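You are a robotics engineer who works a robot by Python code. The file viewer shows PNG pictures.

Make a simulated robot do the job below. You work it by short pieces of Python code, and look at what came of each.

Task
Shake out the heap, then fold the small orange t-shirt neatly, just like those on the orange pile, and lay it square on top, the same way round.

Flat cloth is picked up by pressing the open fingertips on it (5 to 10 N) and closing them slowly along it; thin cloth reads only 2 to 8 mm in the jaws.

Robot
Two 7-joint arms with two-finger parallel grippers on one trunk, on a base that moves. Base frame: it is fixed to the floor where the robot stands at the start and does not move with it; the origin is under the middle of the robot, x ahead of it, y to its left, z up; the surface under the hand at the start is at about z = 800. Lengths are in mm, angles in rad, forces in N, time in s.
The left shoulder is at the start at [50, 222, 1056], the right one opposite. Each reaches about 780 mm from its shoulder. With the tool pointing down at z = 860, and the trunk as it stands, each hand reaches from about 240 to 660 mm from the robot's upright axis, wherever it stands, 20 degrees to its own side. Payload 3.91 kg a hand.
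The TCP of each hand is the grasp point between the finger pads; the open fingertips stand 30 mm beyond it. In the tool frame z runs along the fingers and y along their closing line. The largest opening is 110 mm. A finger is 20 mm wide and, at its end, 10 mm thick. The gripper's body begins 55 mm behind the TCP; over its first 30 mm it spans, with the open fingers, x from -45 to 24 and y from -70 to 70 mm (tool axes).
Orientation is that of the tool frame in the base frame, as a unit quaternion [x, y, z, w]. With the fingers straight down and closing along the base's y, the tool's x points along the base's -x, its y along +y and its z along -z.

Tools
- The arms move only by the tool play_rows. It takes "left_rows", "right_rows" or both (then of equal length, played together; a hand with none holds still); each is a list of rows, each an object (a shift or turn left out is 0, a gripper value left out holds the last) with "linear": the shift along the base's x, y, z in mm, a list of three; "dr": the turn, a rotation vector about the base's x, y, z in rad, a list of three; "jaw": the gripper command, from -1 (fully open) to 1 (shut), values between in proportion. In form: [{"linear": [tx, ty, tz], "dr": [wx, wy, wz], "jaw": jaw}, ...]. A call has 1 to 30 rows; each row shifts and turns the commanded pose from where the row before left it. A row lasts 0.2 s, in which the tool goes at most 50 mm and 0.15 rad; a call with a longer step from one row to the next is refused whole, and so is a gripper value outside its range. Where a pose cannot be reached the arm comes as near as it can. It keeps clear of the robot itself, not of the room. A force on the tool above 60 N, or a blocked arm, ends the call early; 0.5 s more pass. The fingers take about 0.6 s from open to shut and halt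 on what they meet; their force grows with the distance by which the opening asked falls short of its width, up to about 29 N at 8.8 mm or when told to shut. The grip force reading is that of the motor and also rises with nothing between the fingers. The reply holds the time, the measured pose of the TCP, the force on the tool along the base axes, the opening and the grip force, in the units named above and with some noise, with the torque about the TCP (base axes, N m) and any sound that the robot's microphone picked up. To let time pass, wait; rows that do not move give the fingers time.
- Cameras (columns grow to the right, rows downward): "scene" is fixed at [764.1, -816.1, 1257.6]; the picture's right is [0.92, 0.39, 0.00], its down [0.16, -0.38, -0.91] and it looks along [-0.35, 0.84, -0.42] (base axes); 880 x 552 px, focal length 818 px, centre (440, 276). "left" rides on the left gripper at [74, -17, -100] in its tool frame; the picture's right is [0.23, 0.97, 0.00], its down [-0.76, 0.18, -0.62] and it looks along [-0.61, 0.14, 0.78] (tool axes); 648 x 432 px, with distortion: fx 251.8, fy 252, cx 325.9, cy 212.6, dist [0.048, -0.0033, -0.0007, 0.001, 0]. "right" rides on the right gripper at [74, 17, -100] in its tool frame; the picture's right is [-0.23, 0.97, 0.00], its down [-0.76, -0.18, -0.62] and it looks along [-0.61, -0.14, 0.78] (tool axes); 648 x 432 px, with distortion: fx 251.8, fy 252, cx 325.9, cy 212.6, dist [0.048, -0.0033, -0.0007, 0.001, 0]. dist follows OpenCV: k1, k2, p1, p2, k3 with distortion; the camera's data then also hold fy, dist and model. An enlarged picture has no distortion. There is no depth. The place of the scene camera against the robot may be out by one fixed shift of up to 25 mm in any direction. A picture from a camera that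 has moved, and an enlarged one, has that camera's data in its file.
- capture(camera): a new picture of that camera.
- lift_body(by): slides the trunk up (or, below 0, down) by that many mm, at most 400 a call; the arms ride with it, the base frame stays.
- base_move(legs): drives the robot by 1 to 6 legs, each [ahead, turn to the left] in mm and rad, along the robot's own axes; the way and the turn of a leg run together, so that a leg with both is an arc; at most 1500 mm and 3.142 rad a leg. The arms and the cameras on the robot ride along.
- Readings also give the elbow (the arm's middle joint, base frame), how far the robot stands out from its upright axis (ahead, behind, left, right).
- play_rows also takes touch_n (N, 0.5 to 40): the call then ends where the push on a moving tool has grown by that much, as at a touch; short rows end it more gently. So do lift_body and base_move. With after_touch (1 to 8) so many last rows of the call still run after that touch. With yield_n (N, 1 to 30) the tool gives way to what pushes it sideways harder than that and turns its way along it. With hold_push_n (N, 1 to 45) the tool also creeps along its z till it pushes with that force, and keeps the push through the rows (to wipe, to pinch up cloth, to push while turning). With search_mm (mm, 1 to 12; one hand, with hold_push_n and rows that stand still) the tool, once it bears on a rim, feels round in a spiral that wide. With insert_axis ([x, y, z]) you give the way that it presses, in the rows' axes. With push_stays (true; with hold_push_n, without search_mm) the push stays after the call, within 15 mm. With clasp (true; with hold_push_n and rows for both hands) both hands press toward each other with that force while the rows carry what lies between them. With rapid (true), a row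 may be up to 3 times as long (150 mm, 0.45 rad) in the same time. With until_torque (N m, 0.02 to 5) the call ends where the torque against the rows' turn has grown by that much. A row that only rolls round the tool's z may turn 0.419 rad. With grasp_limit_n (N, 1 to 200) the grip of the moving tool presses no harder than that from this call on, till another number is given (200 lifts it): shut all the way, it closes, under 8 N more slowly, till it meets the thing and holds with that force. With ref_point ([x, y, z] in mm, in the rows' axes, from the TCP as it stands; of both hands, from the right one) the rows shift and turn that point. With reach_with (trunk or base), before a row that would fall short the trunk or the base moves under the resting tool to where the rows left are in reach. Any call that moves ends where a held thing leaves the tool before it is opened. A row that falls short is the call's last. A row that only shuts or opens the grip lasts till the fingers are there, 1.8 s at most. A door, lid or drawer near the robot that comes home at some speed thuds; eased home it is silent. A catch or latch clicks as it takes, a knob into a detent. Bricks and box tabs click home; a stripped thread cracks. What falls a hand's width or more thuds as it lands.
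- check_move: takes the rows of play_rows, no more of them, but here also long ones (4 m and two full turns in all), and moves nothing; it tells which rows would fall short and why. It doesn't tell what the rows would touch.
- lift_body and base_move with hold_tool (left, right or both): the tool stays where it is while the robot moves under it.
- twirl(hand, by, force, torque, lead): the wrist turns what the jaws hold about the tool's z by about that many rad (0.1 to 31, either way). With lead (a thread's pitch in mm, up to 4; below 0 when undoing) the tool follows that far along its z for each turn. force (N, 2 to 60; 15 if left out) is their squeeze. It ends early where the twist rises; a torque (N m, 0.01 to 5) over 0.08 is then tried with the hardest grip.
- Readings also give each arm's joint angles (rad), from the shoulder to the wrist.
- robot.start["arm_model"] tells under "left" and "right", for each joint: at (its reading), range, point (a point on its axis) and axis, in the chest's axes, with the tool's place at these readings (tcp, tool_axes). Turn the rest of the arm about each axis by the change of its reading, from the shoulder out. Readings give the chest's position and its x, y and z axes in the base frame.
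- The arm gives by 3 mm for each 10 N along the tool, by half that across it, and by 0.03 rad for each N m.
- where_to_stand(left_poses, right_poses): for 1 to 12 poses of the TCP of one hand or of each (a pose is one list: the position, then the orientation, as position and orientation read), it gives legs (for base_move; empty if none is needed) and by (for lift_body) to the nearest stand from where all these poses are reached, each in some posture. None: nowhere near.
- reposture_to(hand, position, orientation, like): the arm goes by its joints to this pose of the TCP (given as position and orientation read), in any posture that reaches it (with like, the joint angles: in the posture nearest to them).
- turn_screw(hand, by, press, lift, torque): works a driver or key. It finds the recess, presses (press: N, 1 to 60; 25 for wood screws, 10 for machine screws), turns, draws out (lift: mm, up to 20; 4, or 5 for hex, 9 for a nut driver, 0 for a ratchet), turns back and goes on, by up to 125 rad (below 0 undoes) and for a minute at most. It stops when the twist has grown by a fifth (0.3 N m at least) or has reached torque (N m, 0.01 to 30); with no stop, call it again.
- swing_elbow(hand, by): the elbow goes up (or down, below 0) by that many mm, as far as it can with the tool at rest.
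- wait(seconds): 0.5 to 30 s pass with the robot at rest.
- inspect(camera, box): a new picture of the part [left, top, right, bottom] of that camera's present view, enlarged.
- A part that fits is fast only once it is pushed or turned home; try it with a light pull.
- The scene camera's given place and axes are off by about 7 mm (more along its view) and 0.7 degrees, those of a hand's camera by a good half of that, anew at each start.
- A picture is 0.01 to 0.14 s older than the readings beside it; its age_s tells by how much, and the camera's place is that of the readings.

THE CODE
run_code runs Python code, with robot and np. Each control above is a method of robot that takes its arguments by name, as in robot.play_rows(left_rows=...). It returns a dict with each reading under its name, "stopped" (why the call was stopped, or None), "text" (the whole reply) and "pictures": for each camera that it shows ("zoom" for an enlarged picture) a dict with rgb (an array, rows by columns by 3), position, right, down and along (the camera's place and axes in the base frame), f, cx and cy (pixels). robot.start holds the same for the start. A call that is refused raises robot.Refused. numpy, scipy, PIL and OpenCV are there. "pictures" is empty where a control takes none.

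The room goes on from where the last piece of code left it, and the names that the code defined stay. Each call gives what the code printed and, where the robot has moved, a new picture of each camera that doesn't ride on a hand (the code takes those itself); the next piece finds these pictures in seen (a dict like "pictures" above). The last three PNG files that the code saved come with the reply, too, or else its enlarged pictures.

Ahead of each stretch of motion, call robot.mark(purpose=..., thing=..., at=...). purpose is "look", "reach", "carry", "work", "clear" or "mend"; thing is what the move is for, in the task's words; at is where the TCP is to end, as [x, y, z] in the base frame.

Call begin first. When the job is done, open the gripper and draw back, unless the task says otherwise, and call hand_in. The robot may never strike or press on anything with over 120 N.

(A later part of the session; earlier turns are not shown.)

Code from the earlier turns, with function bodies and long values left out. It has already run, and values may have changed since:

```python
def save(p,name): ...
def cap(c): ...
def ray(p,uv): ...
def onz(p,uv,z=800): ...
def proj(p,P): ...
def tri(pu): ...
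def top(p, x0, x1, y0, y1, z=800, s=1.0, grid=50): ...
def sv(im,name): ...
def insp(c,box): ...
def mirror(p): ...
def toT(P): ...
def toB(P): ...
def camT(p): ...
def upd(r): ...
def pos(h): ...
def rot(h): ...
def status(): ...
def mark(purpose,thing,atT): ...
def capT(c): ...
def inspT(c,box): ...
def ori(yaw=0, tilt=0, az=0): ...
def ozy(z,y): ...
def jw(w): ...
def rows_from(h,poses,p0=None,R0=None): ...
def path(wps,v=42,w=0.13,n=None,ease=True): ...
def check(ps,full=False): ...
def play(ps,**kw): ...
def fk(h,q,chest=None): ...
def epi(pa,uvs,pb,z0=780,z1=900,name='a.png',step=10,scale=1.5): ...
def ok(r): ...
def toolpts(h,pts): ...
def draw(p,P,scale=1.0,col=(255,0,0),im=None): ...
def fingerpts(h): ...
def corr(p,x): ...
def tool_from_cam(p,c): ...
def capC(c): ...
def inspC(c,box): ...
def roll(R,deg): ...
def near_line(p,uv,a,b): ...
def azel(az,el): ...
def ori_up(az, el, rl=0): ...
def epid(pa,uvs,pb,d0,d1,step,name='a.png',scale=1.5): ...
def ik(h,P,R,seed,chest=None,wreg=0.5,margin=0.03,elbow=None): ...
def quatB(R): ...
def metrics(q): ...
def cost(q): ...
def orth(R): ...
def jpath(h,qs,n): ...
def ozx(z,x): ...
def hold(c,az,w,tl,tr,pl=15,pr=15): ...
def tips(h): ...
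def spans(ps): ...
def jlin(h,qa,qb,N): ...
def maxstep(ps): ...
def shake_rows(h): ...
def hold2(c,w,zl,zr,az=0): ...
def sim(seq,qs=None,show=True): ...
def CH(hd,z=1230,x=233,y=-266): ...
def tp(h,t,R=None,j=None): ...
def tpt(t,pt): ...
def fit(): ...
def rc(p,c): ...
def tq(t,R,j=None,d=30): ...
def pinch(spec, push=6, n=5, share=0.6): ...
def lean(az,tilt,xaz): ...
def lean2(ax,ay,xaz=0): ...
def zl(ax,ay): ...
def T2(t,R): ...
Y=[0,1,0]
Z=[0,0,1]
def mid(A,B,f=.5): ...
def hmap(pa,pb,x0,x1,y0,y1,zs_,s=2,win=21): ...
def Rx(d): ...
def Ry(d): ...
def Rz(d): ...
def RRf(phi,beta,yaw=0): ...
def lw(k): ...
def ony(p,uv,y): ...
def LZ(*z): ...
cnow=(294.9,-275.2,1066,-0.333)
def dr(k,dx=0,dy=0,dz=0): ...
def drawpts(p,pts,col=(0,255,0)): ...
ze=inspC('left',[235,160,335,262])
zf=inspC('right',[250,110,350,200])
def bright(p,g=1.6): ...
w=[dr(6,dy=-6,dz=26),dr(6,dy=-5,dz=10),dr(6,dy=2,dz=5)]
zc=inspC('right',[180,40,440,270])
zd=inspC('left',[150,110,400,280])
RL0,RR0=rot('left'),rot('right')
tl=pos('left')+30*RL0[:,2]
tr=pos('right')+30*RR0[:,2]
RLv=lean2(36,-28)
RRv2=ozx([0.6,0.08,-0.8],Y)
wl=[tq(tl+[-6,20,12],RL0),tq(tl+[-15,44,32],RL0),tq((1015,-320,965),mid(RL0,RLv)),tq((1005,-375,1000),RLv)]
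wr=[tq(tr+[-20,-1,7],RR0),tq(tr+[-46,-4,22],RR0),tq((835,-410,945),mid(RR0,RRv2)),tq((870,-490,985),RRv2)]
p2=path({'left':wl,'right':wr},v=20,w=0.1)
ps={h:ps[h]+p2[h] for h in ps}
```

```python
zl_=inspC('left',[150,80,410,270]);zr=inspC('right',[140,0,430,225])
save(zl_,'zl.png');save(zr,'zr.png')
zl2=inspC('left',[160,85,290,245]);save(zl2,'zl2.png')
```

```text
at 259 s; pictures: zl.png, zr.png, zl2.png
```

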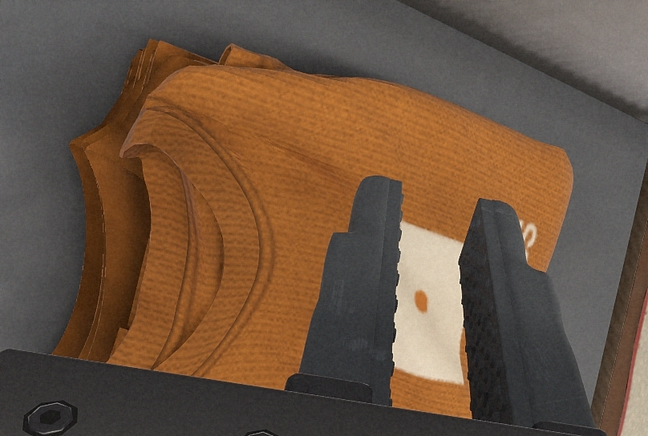

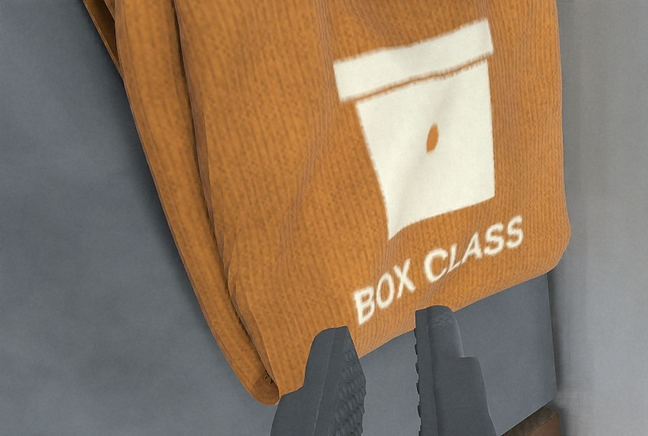

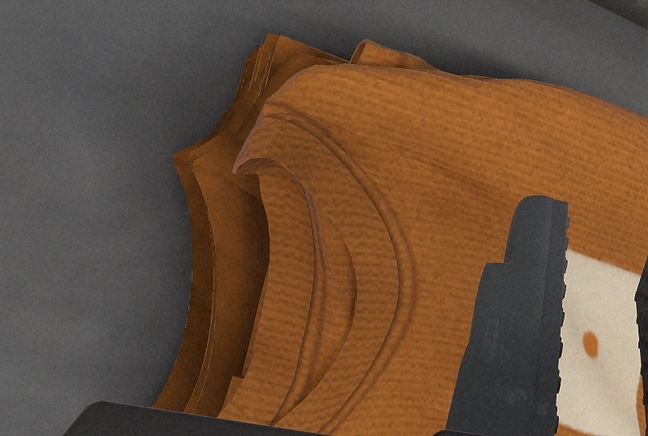

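```python
print('dot',tri([(zl_,(421,301)),(zr,(432,138))]))
print('print bottom near',tri([(zl_,(462,384)),(zr,(389,239))]))
print('S end',tri([(zl_,(531,222)),(zr,(517,216))]))
print('fold far corner',tri([(zl_,(570,155)),(zr,(566,255))]))
for z in(850,858,866,875):
    print(z,'near bottom edge',[onz(zr,uv,z)[0].round()[:2].tolist() for uv in[(122,80),(150,175),(200,300),(255,395)]],'top near edge',[onz(zr,uv,z+10)[0].round()[:2].tolist() for uv in[(175,10),(205,170),(235,290)]])
    print('   fold end',[onz(zr,uv,z+10)[0].round()[:2].tolist() for uv in[(295,385),(380,340),(480,298),(550,272)]])
    print('   far edge L',[onz(zl_,uv,z+10)[0].round()[:2].tolist() for uv in[(190,67),(232,45),(380,80),(470,112),(560,148)]],'far edge R',[onz(zr,uv,z+10)[0].round()[:2].tolist() for uv in[(559,20),(562,130),(570,230)]])
    print('   neck tip far',onz(zl_,(121,155),z+15)[0].round())
sv(np.hstack([top(zl_,830,1110,-600,-280,z=882,s=2.2,grid=50),top(zr,830,1110,-600,-280,z=882,s=2.2,grid=50)]),'t.png')
Hm,Q=hmap(zl_,zr,860,1080,-560,-400,np.arange(850,905,1.0))
print('   x\\y',[y for y in range(-410,-560,-20)])
for x in range(1070,860,-20):
    print(x,[int(Hm[(1080-x)*2,(-400-y)*2]-800) if Q[(1080-x)*2,(-400-y)*2]>0.45 else '.' for y in range(-410,-560,-20)])
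```

```text
dot (array([ 972.9, -453.6,  888.4]), [0.1, 0.1])
print bottom near (array([ 932.8, -486.6,  893.8]), [0.6, 0.6])
S end (array([1021.8, -507.7,  892.6]), [3.7, 3.7])
fold far corner (array([1068.9, -546.4,  880. ]), [1.2, 1.2])
850 near bottom edge [[860.0, -402.0], [854.0, -435.0], [850.0, -490.0], [854.0, -547.0]] top near edge [[887.0, -386.0], [874.0, -439.0], [865.0, -490.0]]
   fold end [[874.0, -548.0], [931.0, -548.0], [1010.0, -556.0], [1076.0, -564.0]]
   far edge L [[1053.0, -338.0], [1067.0, -353.0], [1075.0, -424.0], [1076.0, -482.0], [1076.0, -556.0]] far edge R [[1101.0, -422.0], [1098.0, -478.0], [1100.0, -543.0]]
   neck tip far [1012. -318.  865.]
858 near bottom edge [[859.0, -403.0], [853.0, -435.0], [849.0, -488.0], [853.0, -543.0]] top near edge [[884.0, -388.0], [872.0, -439.0], [863.0, -487.0]]
   fold end [[872.0, -544.0], [927.0, -544.0], [1003.0, -551.0], [1067.0, -560.0]]
   far edge L [[1051.0, -337.0], [1065.0, -351.0], [1073.0, -420.0], [1074.0, -476.0], [1073.0, -548.0]] far edge R [[1091.0, -422.0], [1088.0, -477.0], [1090.0, -539.0]]
   neck tip far [1011. -317.  873.]
866 near bottom edge [[857.0, -404.0], [851.0, -435.0], [847.0, -486.0], [851.0, -539.0]] top near edge [[882.0, -389.0], [870.0, -438.0], [861.0, -485.0]]
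   fold end [[870.0, -540.0], [923.0, -540.0], [996.0, -547.0], [1059.0, -555.0]]
   far edge L [[1050.0, -335.0], [1063.0, -349.0], [1071.0, -416.0], [1072.0, -470.0], [1071.0, -540.0]] far edge R [[1081.0, -422.0], [1078.0, -475.0], [1080.0, -535.0]]
   neck tip far [1011. -316.  881.]
875 near bottom edge [[855.0, -405.0], [850.0, -434.0], [846.0, -484.0], [850.0, -535.0]] top near edge [[879.0, -391.0], [867.0, -438.0], [859.0, -483.0]]
   fold end [[867.0, -535.0], [918.0, -536.0], [989.0, -542.0], [1049.0, -550.0]]
   far edge L [[1048.0, -333.0], [1060.0, -347.0], [1068.0, -411.0], [1069.0, -464.0], [1068.0, -530.0]] far edge R [[1070.0, -422.0], [1068.0, -473.0], [1070.0, -531.0]]
   neck tip far [1011. -315.  890.]
   x\y [-410, -430, -450, -470, -490, -510, -530, -550]
1070 ['.', 85, 85, 84, 84, 84, 87, '.']
1050 ['.', 87, 89, '.', 89, 90, 91, 81]
1030 ['.', '.', 88, '.', '.', 89, 90, 82]
1010 [83, 93, 94, '.', 57, '.', 89, 80]
990 ['.', 96, '.', '.', '.', '.', '.', '.']
970 ['.', 101, 90, 68, '.', '.', '.', '.']
950 ['.', '.', '.', '.', 84, '.', '.', '.']
930 ['.', '.', '.', 95, 104, '.', '.', '.']
910 ['.', '.', '.', 63, '.', 97, '.', '.']
890 ['.', '.', '.', 57, '.', '.', 90, '.']
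870 ['.', '.', '.', '.', '.', '.', '.', '.']
at 259 s; pictures: t.png
```

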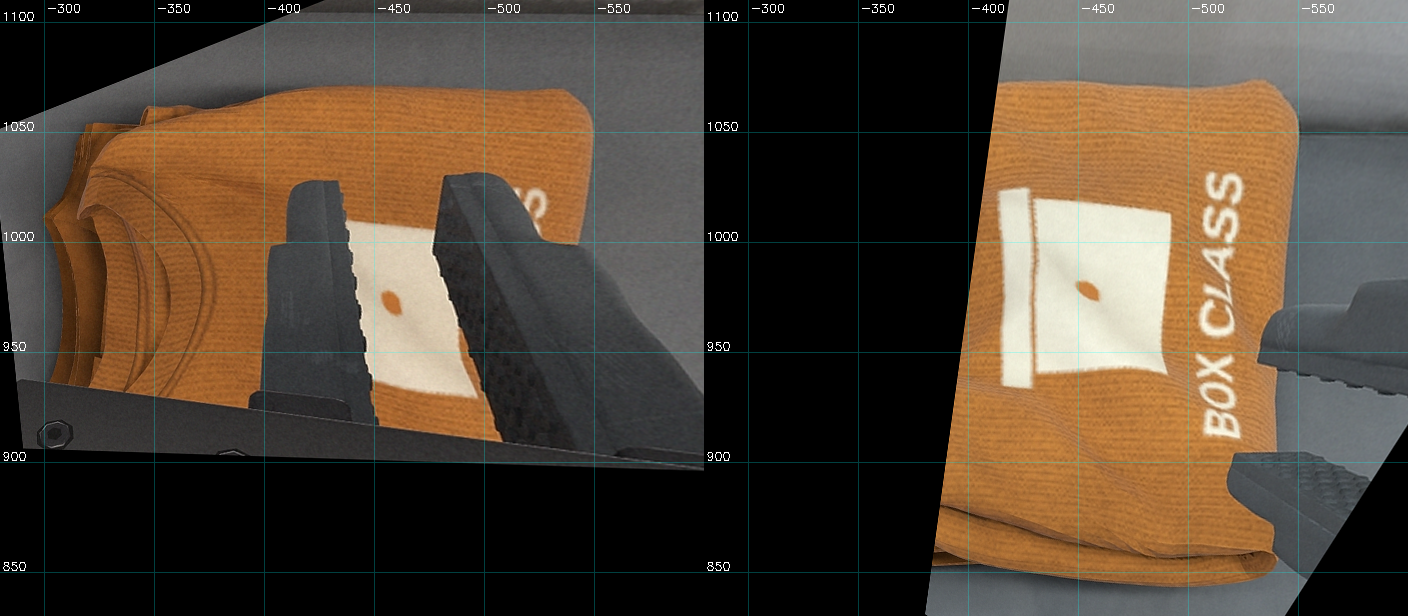

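```python
zl_a,zr_a=zl_,zr
RQ=ozx([0.87,0,-0.5],Z)
wr=[tq((835,-478,930),mid(rot('right'),RQ,.6),jw(60)),tq((822,-468,880),RQ,jw(84))]
ps=path({'right':wr},v=25,w=0.14)
if ok(check(ps)):
    mark('reach','small orange t-shirt: near edge, to square it on the pile',wr[-1][0])
    play(ps);status()
    pr=capC('right');save(pr,'r.png')
    zr=inspC('right',[60,0,600,300]);save(zr,'zr.png')
    sv(np.hstack([top(pr,820,960,-600,-280,z=858,s=2.2,grid=50),top(zr_a,820,960,-600,-280,z=858,s=2.2,grid=50)]),'t.png')
```

```text
check 13 rows: every row is in reach
["right joints allow a turn about the tool's z of: [1.92, -5.411]", 'stops so far: 1']
left pos [ 989.3 -362.1 1022. ] z [0.54, -0.4, -0.74] y [-0.0, -0.88, 0.47] F [-0.4 -1.1  1.6] w 18.4 gf 0.0 q [1.86, 0.44, -1.77, 1.07, -1.57, 0.94, 1.16] elb [ 703.  -66. 1140.]
right pos [ 796.4 -467.9  894.5] z [0.86, 0.01, -0.5] y [0.01, -1.0, 0.0] F [-0.  -0.7  0.7] w 84.2 gf 0.0 q [1.39, 0.52, -1.63, 1.91, -2.78, 1.09, 1.38] elb [ 477. -710. 1017.]
t 261.9 base [ 290.5 -276. ] -0.333 chest [ 294.9 -275.2 1066.1] stopped None
at 262 s; pictures: scene, r.png, zr.png, t.png
```

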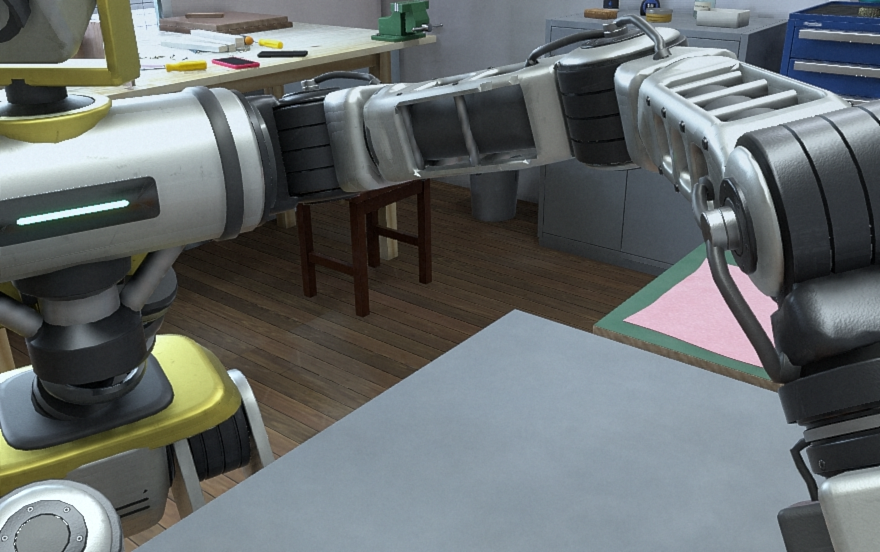

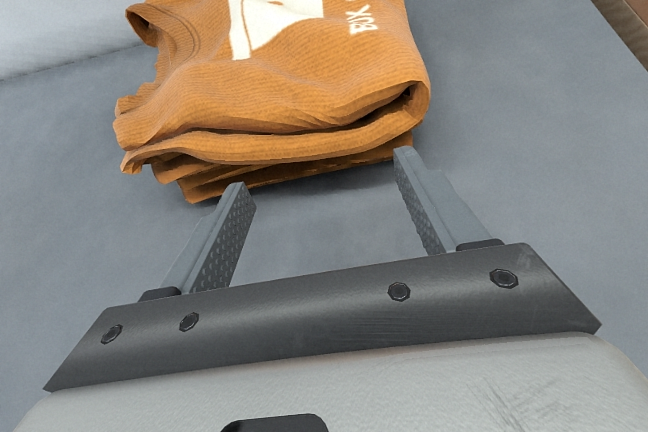

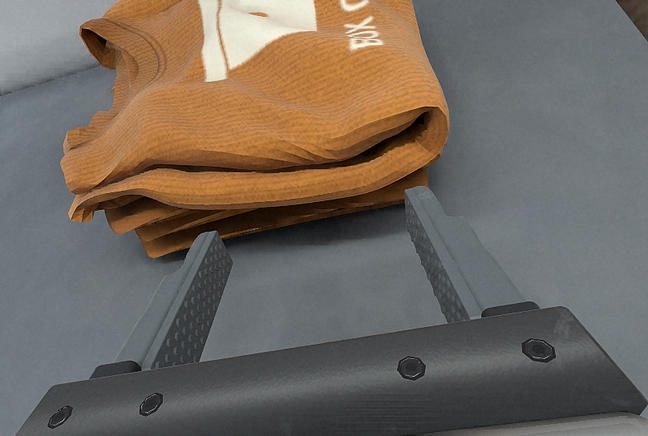

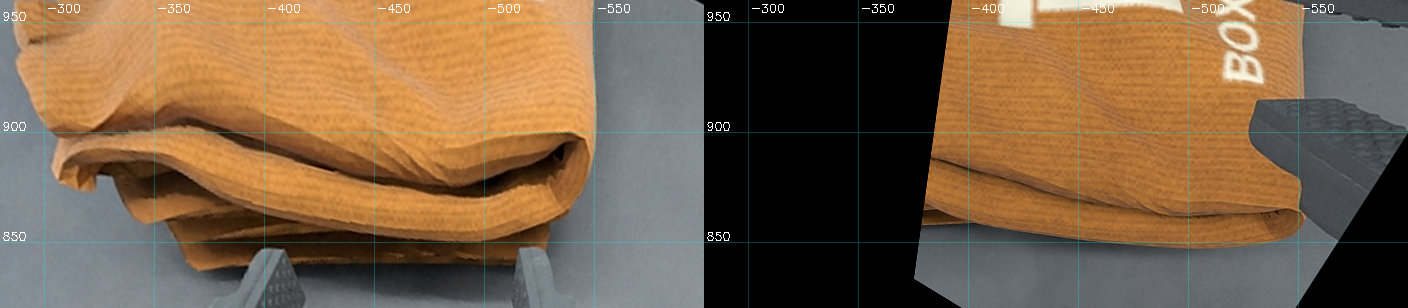

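```python
zr_b=zr;pr_b=pr
for zz_,yaw in(([0.975,0,-0.22],0),([0.96,0,-0.28],0),([0.94,0,-0.34],0)):
    RQ=ozx(zz_,Z)
    wr=[tq((835,-468,869),RQ,jw(84)),tq((864,-468,869),RQ,jw(84))]
    ps=path({'right':wr},v=8,w=0.12)
    print(zz_);check(ps)
    _=sim([(cnow,{'right':w_[:2]}) for w_ in wr])
zk=inspC('right',[100,60,260,210]);zk2=inspC('right',[300,50,450,180])
sv(np.hstack([zk['rgb'],zk2['rgb']]),'a.png')
```

```text
[0.975, 0, -0.22]
check 8 rows: right hand would fall short: row 2, 3, 4 (row 2: joint 5 at its end (1 is at the shoulder); short by 8.0 mm and 0.105 rad; another posture of the arm reaches the last pose; with reach_with the robot looks for a place from which the rows are in reach)
-19 1066  | r e=43 q=[2.0, -0.0, -2.5, 1.8, -2.8, 1.1, 2.4] elb=[536, -575, 1179] wr=[632, -426, 951]
-19 1066  | r e=42 q=[2.0, -0.0, -2.5, 1.7, -2.8, 1.0, 2.4] elb=[540, -573, 1169] wr=[661, -430, 950]
[0.96, 0, -0.28]
check 8 rows: right hand would fall short: row 2, 3, 4 (row 2: joint 5 at its end (1 is at the shoulder); short by 7.0 mm and 0.07 rad; another posture of the arm reaches the last pose; with reach_with the robot looks for a place from which the rows are in reach)
-19 1066  | r e=35 q=[2.0, 0.0, -2.5, 1.8, -2.8, 1.0, 2.4] elb=[531, -583, 1184] wr=[635, -435, 958]
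-19 1066  | r e=33 q=[2.0, -0.0, -2.5, 1.7, -2.8, 0.9, 2.4] elb=[536, -580, 1174] wr=[664, -439, 957]
[0.94, 0, -0.34]
check 7 rows: right hand would fall short: row 2, 3 (row 2: joint 5 at its end (1 is at the shoulder); short by 7.0 mm and 0.07 rad; another posture of the arm reaches the last pose; with reach_with the robot looks for a place from which the rows are in reach)
-19 1066  | r e=27 q=[2.0, 0.0, -2.5, 1.8, -2.8, 1.0, 2.4] elb=[527, -591, 1188] wr=[637, -444, 965]
-19 1066  | r e=24 q=[2.0, 0.0, -2.5, 1.7, -2.8, 0.9, 2.3] elb=[533, -587, 1178] wr=[666, -447, 963]
at 262 s; pictures: scene, a.png
```

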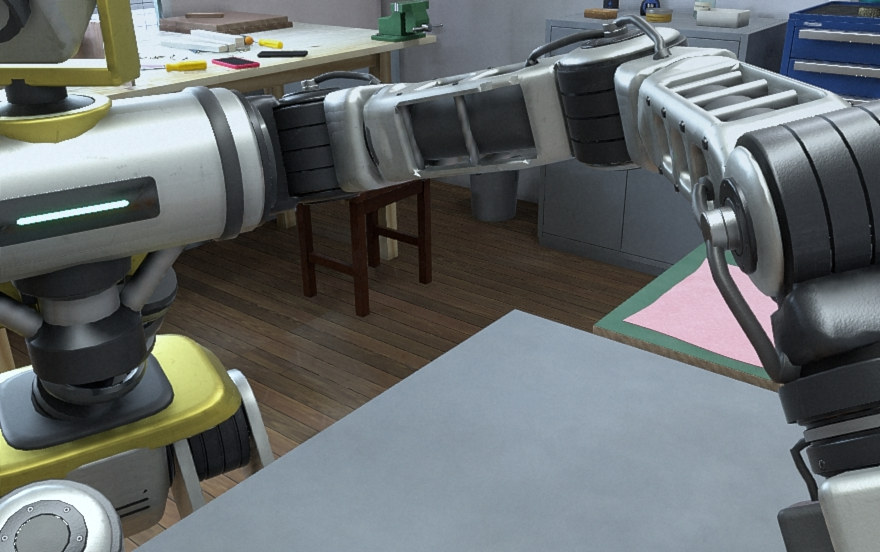

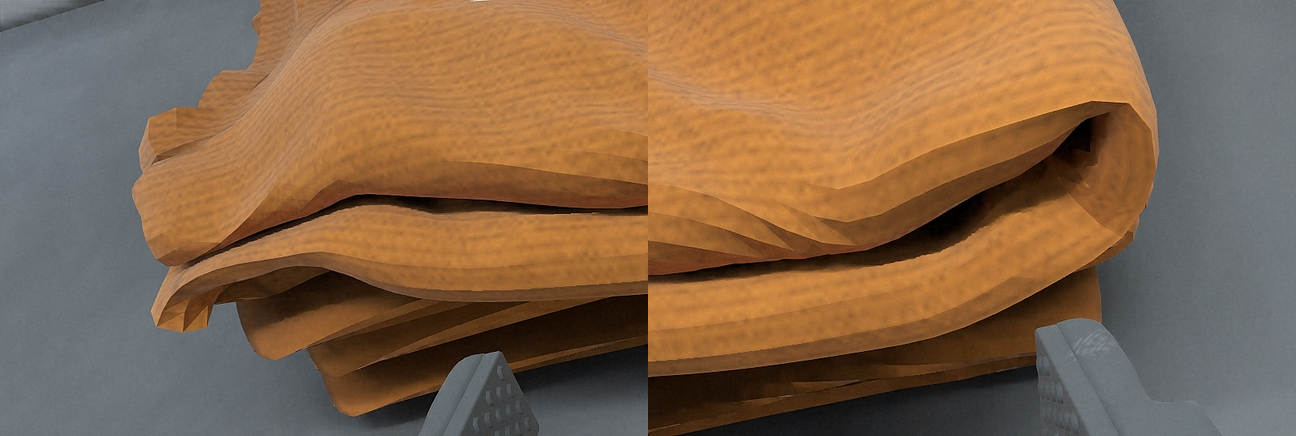

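```python
RP=ozx([0.8,0,-0.6],Z)
def lowtip(x,y,zl0,R):   # tips' centre from the lowest corner of the fingertips (camera on top, fingers side by side)
    return np.array([x,y,zl0],float)+10*R[:,0]
wr=[tq(lowtip(835,-490,905,RP),RP,jw(50)),tq(lowtip(876,-508,908,RP),RP,jw(26)),tq(lowtip(880,-510,885,RP),RP,jw(26)),tq(lowtip(880,-510,868,RP),RP,jw(26))]
ps=path({'right':wr},v=16,w=0.12)
if ok(check(ps)):
    mark('work','small orange t-shirt: pat the fold flat',wr[-1][0])
    play(ps);status()
    a=capC('right')
    wr=[tq(lowtip(880,-510,895,RP),RP),tq(lowtip(895,-510,912,RP),RP),tq(lowtip(925,-510,914,RP),RP)]
    play(path({'right':wr},v=18,w=0.12));status()
    pr=capC('right');pl=capC('left')
    sv(np.hstack([a['rgb'],pr['rgb']]),'r.png')
    zl_=inspC('left',[150,80,410,270]);sv(np.hstack([zl_a['rgb'],zl_['rgb']]),'zl.png')
```

```text
check 10 rows: every row is in reach
["right joints allow a turn about the tool's z of: [2.618, -5.061]", 'stops so far: 1']
left pos [ 989.1 -362.2 1022.4] z [0.54, -0.4, -0.74] y [-0.0, -0.88, 0.47] F [ 0.4 -1.5 -0.1] w 18.4 gf 0.2 q [1.86, 0.44, -1.77, 1.07, -1.57, 0.94, 1.16] elb [ 703.  -66. 1140.]
right pos [ 862.6 -509.9  896.1] z [0.8, -0.0, -0.6] y [-0.0, -1.0, 0.0] F [-0.4 -0.9  3.4] w 26.3 gf 0.0 q [1.46, 0.45, -1.6, 1.56, -2.47, 0.91, 1.1] elb [ 492. -698. 1035.]
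t 264.2 base [ 290.5 -276. ] -0.333 chest [ 294.6 -275.2 1065.8] stopped None
["right joints allow a turn about the tool's z of: [2.618, -4.538]", 'stops so far: 1']
left pos [ 989.4 -362.1 1022.2] z [0.54, -0.4, -0.74] y [-0.0, -0.88, 0.47] F [ 0.5 -1.7 -0.8] w 18.4 gf 0.1 q [1.86, 0.44, -1.76, 1.07, -1.56, 0.95, 1.16] elb [ 703.  -66. 1140.]
right pos [ 906.9 -511.   938.6] z [0.8, -0.0, -0.6] y [-0.0, -1.0, -0.0] F [-0.1 -0.7 -0.6] w 26.3 gf 0.0 q [1.55, 0.34, -1.58, 1.33, -2.27, 0.87, 0.92] elb [ 515. -671. 1059.]
t 265.8 base [ 290.5 -276. ] -0.333 chest [ 295.  -275.2 1064.6] stopped None
at 266 s; pictures: scene, r.png, zl.png
```

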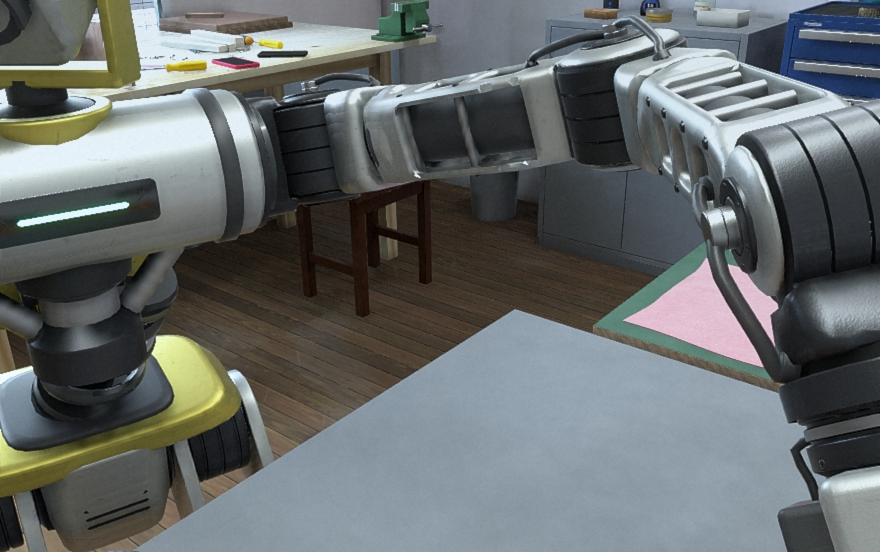

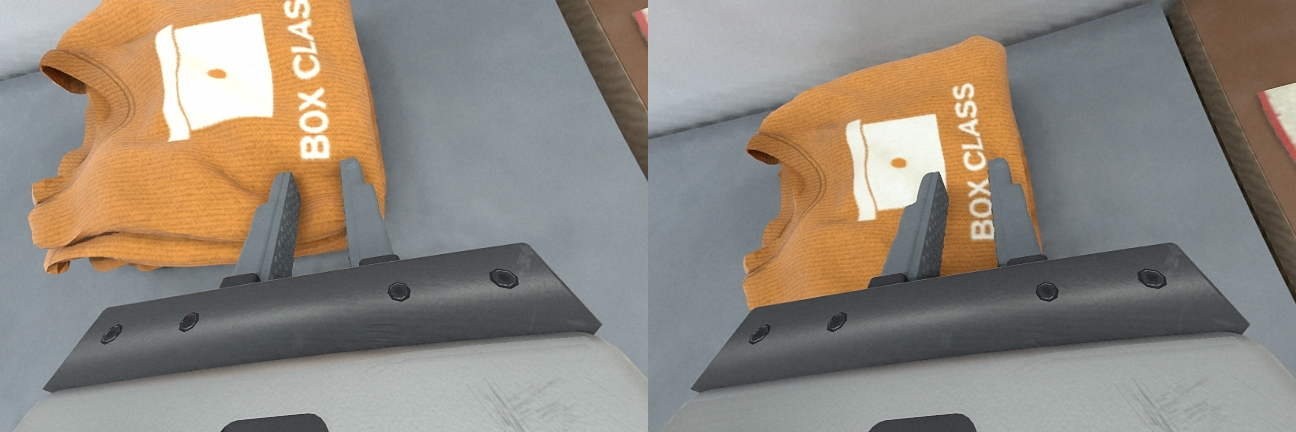

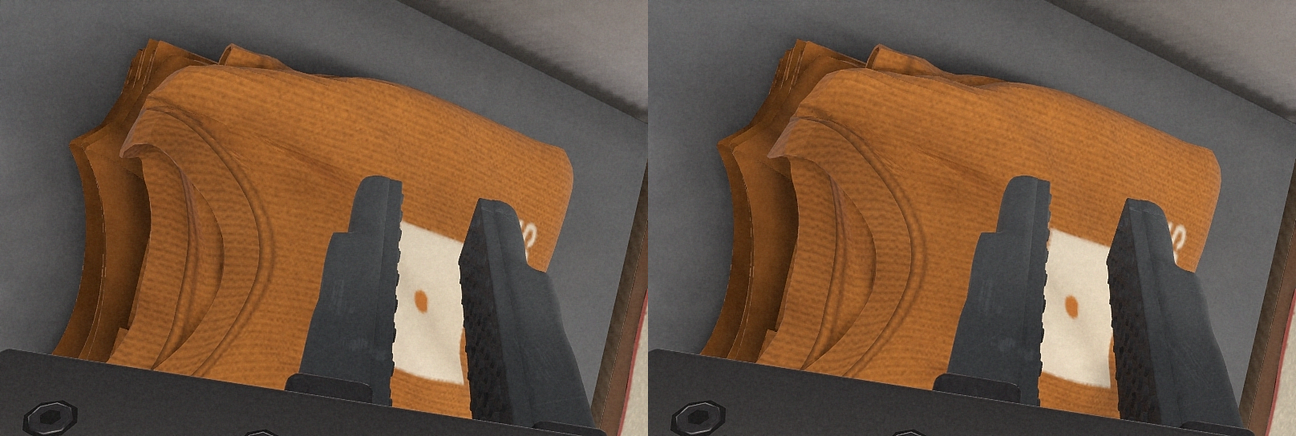

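```python
zr=inspC('right',[80,20,420,300]);save(zr,'zr.png')
P=tri([(zl_,(423,307)),(pr,(251,163))]);print('dot',P)
for nm,uv in(('print bottom near',(461,387)),):
    print([onz(zl_,uv,z)[0].round(1) for z in(884,894)])
B0=tri([(zr_a,(357,322)),(zr_b,(352,50))]);print('B before',B0)
print('B now ray',[onz(pr,(324,240),z)[0].round(1) for z in(875,885,895)],'pressed',[onz(a,(302,160),z)[0].round(1) for z in(865,875,885)])
sv(np.hstack([top(pr,830,1110,-600,-280,z=886,s=2.2,grid=50),top(zr_a,830,1110,-600,-280,z=886,s=2.2,grid=50)]),'t.png')
```

```text
dot (array([ 970.3, -455.9,  887.7]), [0.1, 0.1])
[array([ 928.3, -494.1,  884. ]), array([ 931.3, -485.3,  894. ])]
B before (array([ 895. , -504.9,  908.7]), [5.4, 5.4])
B now ray [array([ 903.9, -501.1,  875. ]), array([ 902.4, -502.8,  885. ]), array([ 900.8, -504.5,  895. ])] pressed [array([ 909.3, -499. ,  865. ]), array([ 904., -501.,  875.]), array([ 898.6, -503.1,  885. ])]
at 266 s; pictures: zr.png, t.png
```

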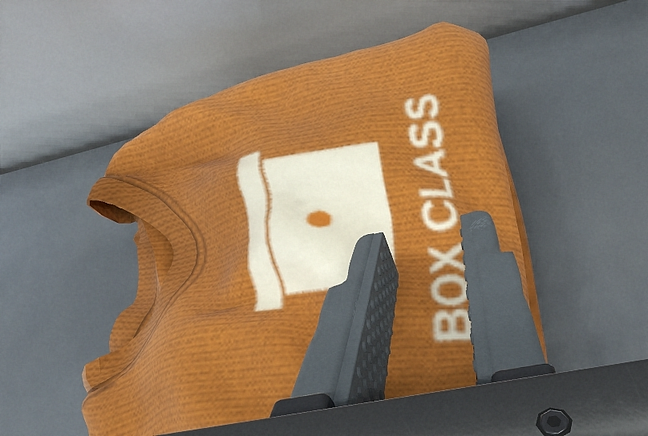

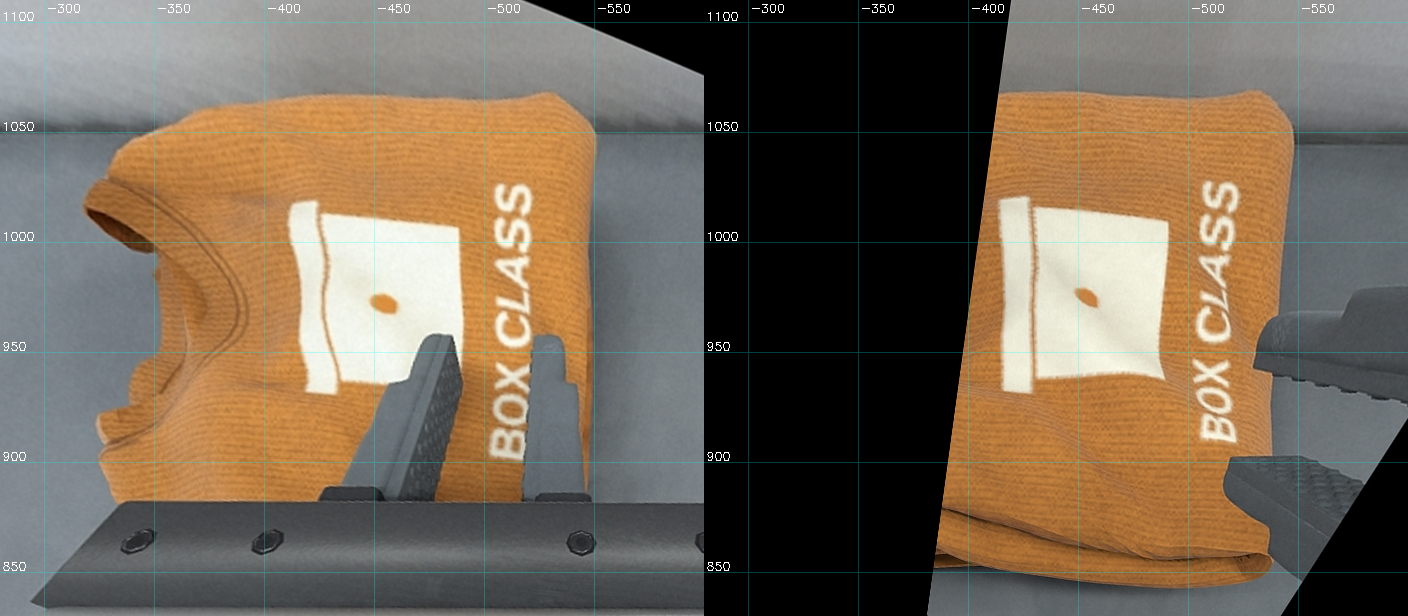

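```python
RP2=ozx([0.84,0,-0.54],Z);RP3=ozx([0.88,0,-0.47],Z)
W=[]
for x,R_,y in((930,RP,-512),(978,RP2,-514),(1022,RP3,-515)):
    W+=[tq(lowtip(x-4,y,908,R_),R_),tq(lowtip(x,y,886,R_),R_),tq(lowtip(x,y,866,R_),R_),tq(lowtip(x,y,866.2,R_),R_),tq(lowtip(x,y,890,R_),R_),tq(lowtip(x+4 if x<1000 else x-6,y,908,R_),R_)]
W=W[1:]
body=[(x,y,z) for x in(-45,24) for y in(-70,70) for z in(-55,-85)]
print([round((w_[0]+np.array(body)@w_[1].T)[:,2].min()) for w_ in W])
ps={'right':W}
RPc=ozx([0.74,0.12,-0.66],Z)
W2=[tq(lowtip(975,-470,925,RP2),RP2),tq(lowtip(905,-385,918,RPc),RPc),tq(lowtip(886,-357,903,RPc),RPc)]
W3=[tq(lowtip(884,-355,884,RPc),RPc),tq(lowtip(884,-355,863,RPc),RPc),tq(lowtip(884,-355,863.2,RPc),RPc),tq(lowtip(884,-355,885,RPc),RPc)]
r1=check({'right':W+W2+W3})
```

```text
[909, 889, 889, 913, 931, 925, 903, 883, 883, 907, 925, 917, 895, 875, 875, 899, 917]
check 24 rows: every row is in reach
at 266 s; pictures: scene
```

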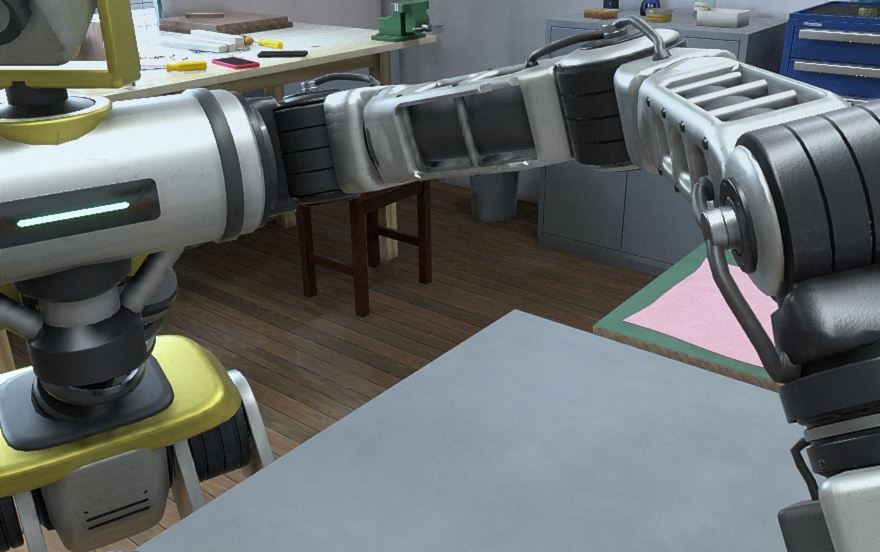

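```python
W=[]
for x,R_,y in((930,RP,-512),(978,RP2,-514),(1022,RP3,-515)):
    W+=[tq(lowtip(x-4,y,910,R_),R_),tq(lowtip(x,y,890,R_),R_),tq(lowtip(x,y,875,R_),R_),tq(lowtip(x,y,867,R_),R_),tq(lowtip(x,y,867,R_),R_),tq(lowtip(x,y,890,R_),R_),tq(lowtip(x+4 if x<1000 else x-6,y,910,R_),R_)]
W=W[1:]
mark('work','small orange t-shirt: pat the fold flat',W[-3][0])
play({'right':W});status()
a=capC('right')
mark('work','small orange t-shirt: pat the near collar corner flat',W3[1][0])
play(path({'right':W2},v=35,w=0.12));status()
pr=capC('right');pl=capC('left')
sv(np.hstack([a['rgb'],pr['rgb']]),'r.png')
zl_=inspC('left',[150,80,410,270]);sv(np.hstack([zl_a['rgb'],zl_['rgb']]),'zl.png')
sv(np.hstack([top(pr,830,1110,-600,-280,z=884,s=2.2,grid=50),top(zl_,830,1110,-600,-280,z=884,s=2.2,grid=50)]),'t.png')
```

```text
["right joints allow a turn about the tool's z of: [2.793, -4.189]", 'stops so far: 1']
left pos [ 989.3 -362.2 1021.9] z [0.54, -0.4, -0.74] y [-0.0, -0.88, 0.47] F [-0.3 -2.9  0.8] w 18.4 gf 0.1 q [1.87, 0.44, -1.8, 1.07, -1.54, 0.93, 1.16] elb [ 702.  -66. 1144.]
right pos [ 994.3 -515.   932.9] z [0.88, -0.0, -0.47] y [-0.0, -1.0, -0.0] F [ 0.3 -1.1 -0.2] w 26.3 gf 0.0 q [1.48, 0.06, -1.55, 0.76, -2.27, 0.56, 0.74] elb [ 550. -597. 1040.]
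t 270.2 base [ 290.5 -276. ] -0.333 chest [ 294.9 -275.3 1065. ] stopped None
["right joints allow a turn about the tool's z of: [2.443, -4.538]", 'stops so far: 1']
left pos [ 989.3 -362.2 1022. ] z [0.54, -0.4, -0.74] y [-0.0, -0.88, 0.47] F [ 0.5 -3.1  0.4] w 18.4 gf 0.0 q [1.88, 0.44, -1.8, 1.06, -1.53, 0.93, 1.16] elb [ 702.  -66. 1142.]
right pos [ 869.8 -358.2  929.9] z [0.74, 0.12, -0.66] y [0.16, -0.99, 0.01] F [ 0.2 -1.3  0.6] w 26.3 gf 0.0 q [1.57, 0.09, -1.59, 1.4, -2.27, 1.01, 1.02] elb [ 549. -606. 1061.]
t 271.9 base [ 290.5 -276. ] -0.333 chest [ 294.9 -275.2 1062.4] stopped None
at 272 s; pictures: scene, r.png, zl.png, t.png
```

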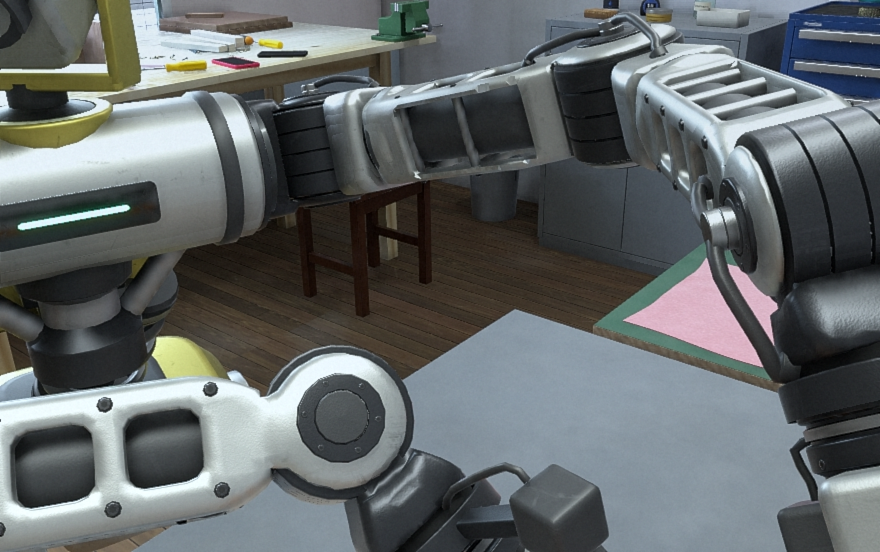

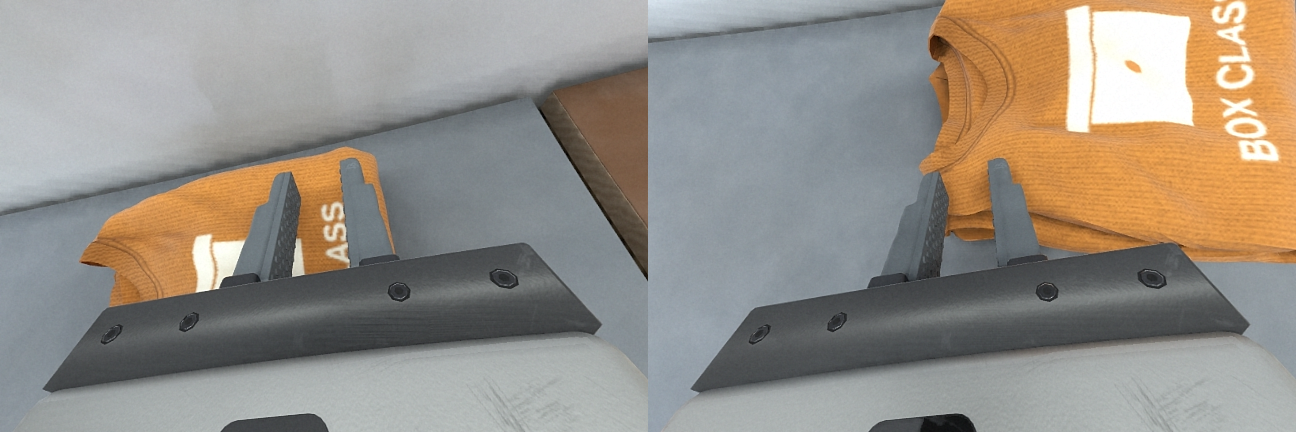

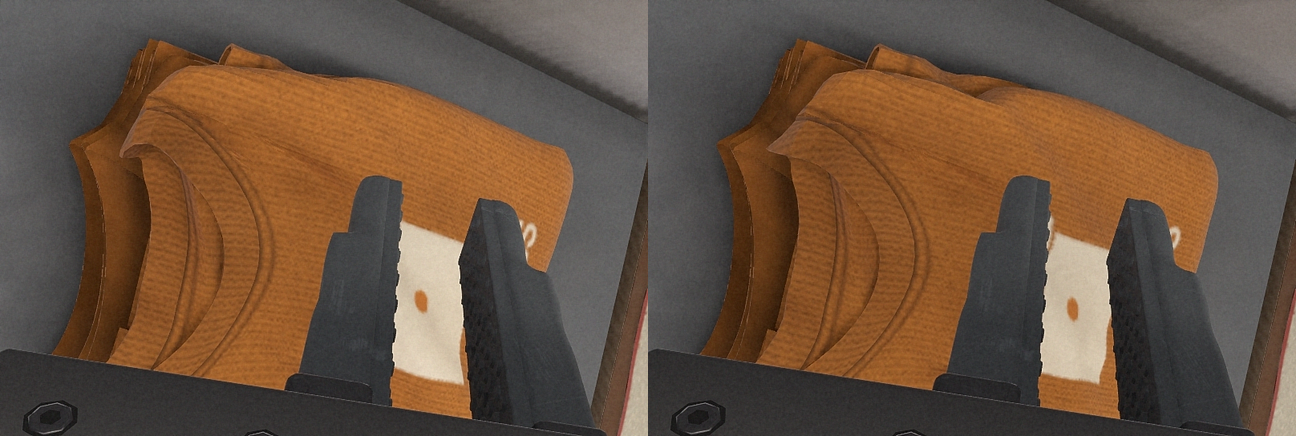

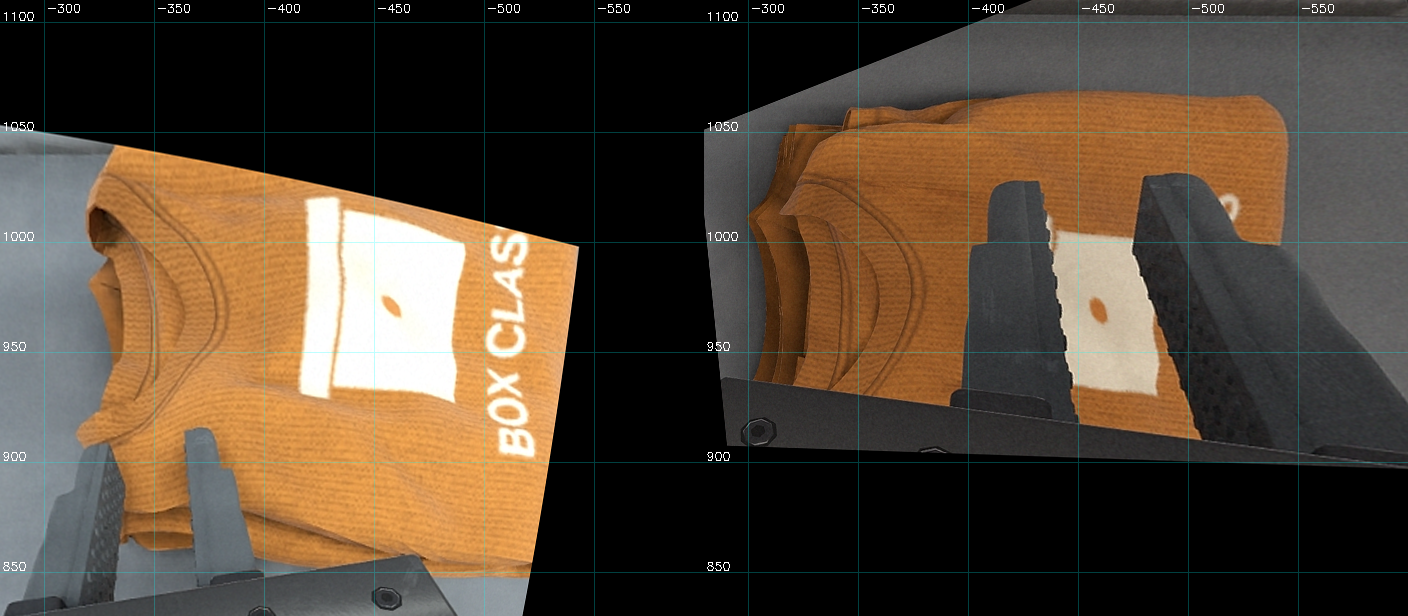

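```python
W3=[tq(lowtip(885,-356,895,RPc),RPc,jw(12)),tq(lowtip(885,-356,882,RPc),RPc,jw(12)),tq(lowtip(885,-356,871,RPc),RPc),tq(lowtip(885,-356,864,RPc),RPc),tq(lowtip(885,-356,864,RPc),RPc),tq(lowtip(885,-356,884,RPc),RPc),tq(lowtip(881,-358,903,RPc),RPc)]
RN=lean2(12,0)
play({'right':W3});status()
wr=[tq((840,-420,925),mid(RPc,RN),jw(60)),tq((824,-474,890),RN,jw(72)),tq((824,-476,859),RN,jw(72))]
ps=path({'right':wr},v=28,w=0.13)
if ok(check(ps)):
    mark('reach','small orange t-shirt: near edge, to square it on the pile',wr[-1][0])
    play(ps);status()
    pr=capC('right');pl=capC('left');zl_b=inspC('left',[150,80,410,270])
    sv(np.hstack([pl['rgb'],pr['rgb']]),'r.png')
    sv(np.hstack([top(pr,800,960,-600,-280,z=866,s=2.2,grid=50)]),'t.png')
```

```text
["right joints allow a turn about the tool's z of: [2.443, -4.538]", 'stops so far: 1']
left pos [ 989.4 -362.  1021.8] z [0.54, -0.4, -0.75] y [-0.0, -0.88, 0.47] F [ 0.5 -2.   1. ] w 18.4 gf 0.0 q [1.87, 0.44, -1.8, 1.07, -1.54, 0.93, 1.16] elb [ 702.  -66. 1144.]
right pos [ 865.5 -361.1  930. ] z [0.74, 0.12, -0.66] y [0.16, -0.99, -0.0] F [-0.7 -1.5  0. ] w 12.2 gf 0.1 q [1.56, 0.11, -1.59, 1.42, -2.28, 1.01, 1.03] elb [ 547. -611. 1063.]
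t 273.9 base [ 290.5 -276. ] -0.333 chest [ 294.9 -275.2 1065.9] stopped None
check 8 rows: every row is in reach
["right joints allow a turn about the tool's z of: [2.269, -3.665]", 'stops so far: 1']
left pos [ 989.3 -362.1 1022.1] z [0.54, -0.4, -0.74] y [-0.0, -0.88, 0.47] F [-0.2 -2.   0.7] w 18.4 gf 0.0 q [1.87, 0.44, -1.8, 1.07, -1.54, 0.93, 1.16] elb [ 702.  -66. 1144.]
right pos [ 818.  -476.   888.1] z [0.21, 0.01, -0.98] y [0.0, -1.0, -0.01] F [-0.8  0.2  1. ] w 72.4 gf 0.1 q [1.57, 0.2, -1.54, 1.18, -1.71, 1.43, 0.65] elb [ 537. -635. 1066.]
t 275.9 base [ 290.5 -276. ] -0.333 chest [ 294.9 -275.2 1065.9] stopped None
at 276 s; pictures: scene, r.png, t.png
```

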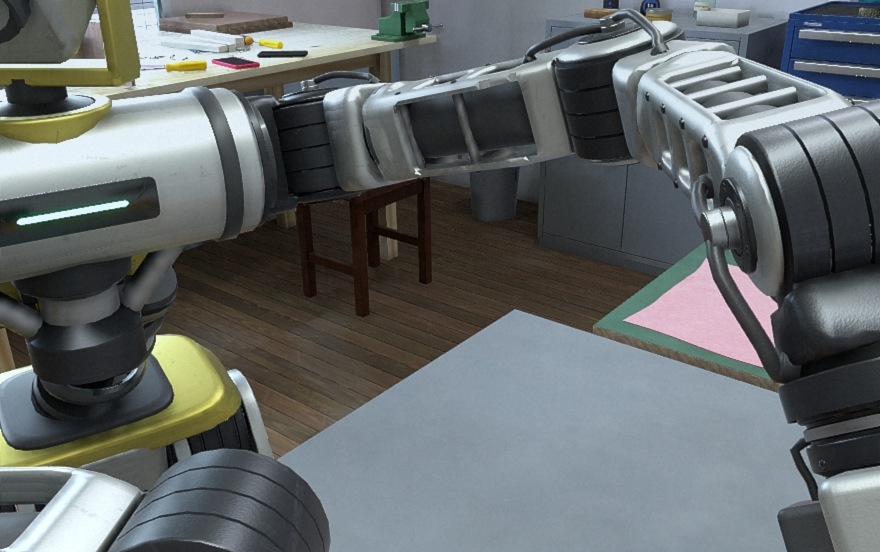

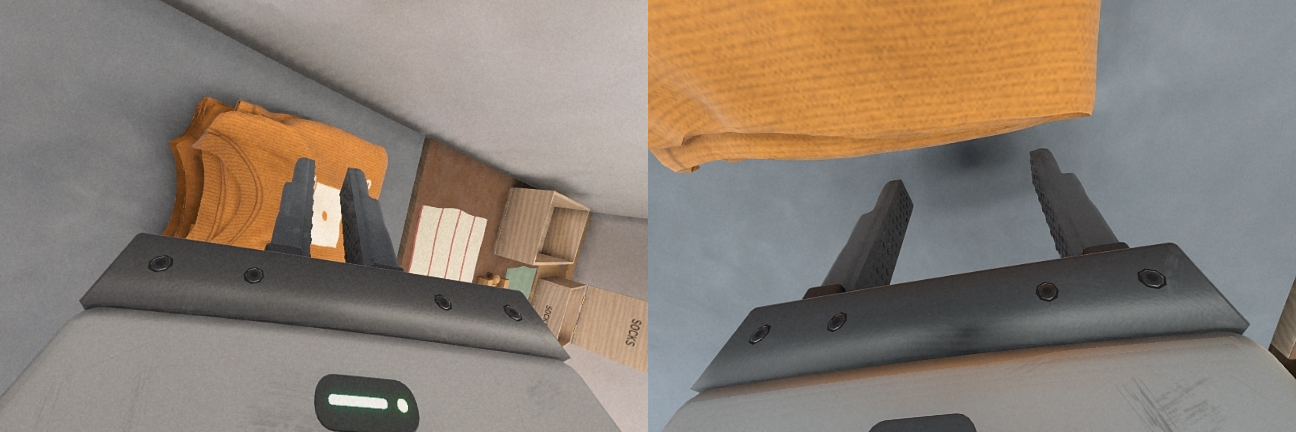

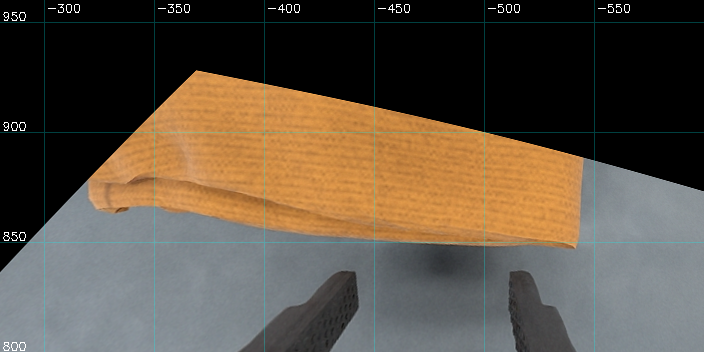

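```python
wr=[tq((838,-478,852),RN),tq((854,-478,852),RN)]
mark('work','small orange t-shirt: square its near edge on the pile',wr[-1][0])
play(path({'right':wr},v=5,w=0.1));status()
pr=capC('right');pl=capC('left');zl_=inspC('left',[150,80,410,270])
sv(np.hstack([zl_b['rgb'],zl_['rgb']]),'zl.png');save(pr,'r.png')
sv(np.hstack([top(pr,830,1110,-600,-280,z=868,s=2.2,grid=50),top(zl_,830,1110,-600,-280,z=878,s=2.2,grid=50)]),'t.png')
```

```text
["right joints allow a turn about the tool's z of: [2.443, -3.491]", 'stops so far: 1']
left pos [ 989.2 -362.1 1022.1] z [0.54, -0.4, -0.74] y [-0.0, -0.88, 0.47] F [-0.2 -1.9  0.6] w 18.4 gf 0.0 q [1.87, 0.44, -1.8, 1.07, -1.54, 0.93, 1.16] elb [ 702.  -66. 1144.]
right pos [ 847.7 -478.4  881.7] z [0.2, 0.0, -0.98] y [0.0, -1.0, -0.0] F [-2.   0.2  0.2] w 72.4 gf 0.1 q [1.56, 0.09, -1.54, 0.94, -1.7, 1.41, 0.52] elb [ 549. -605. 1063.]
t 277.8 base [ 290.5 -276. ] -0.333 chest [ 294.8 -275.2 1065.9] stopped None
at 278 s; pictures: scene, zl.png, r.png, t.png
```

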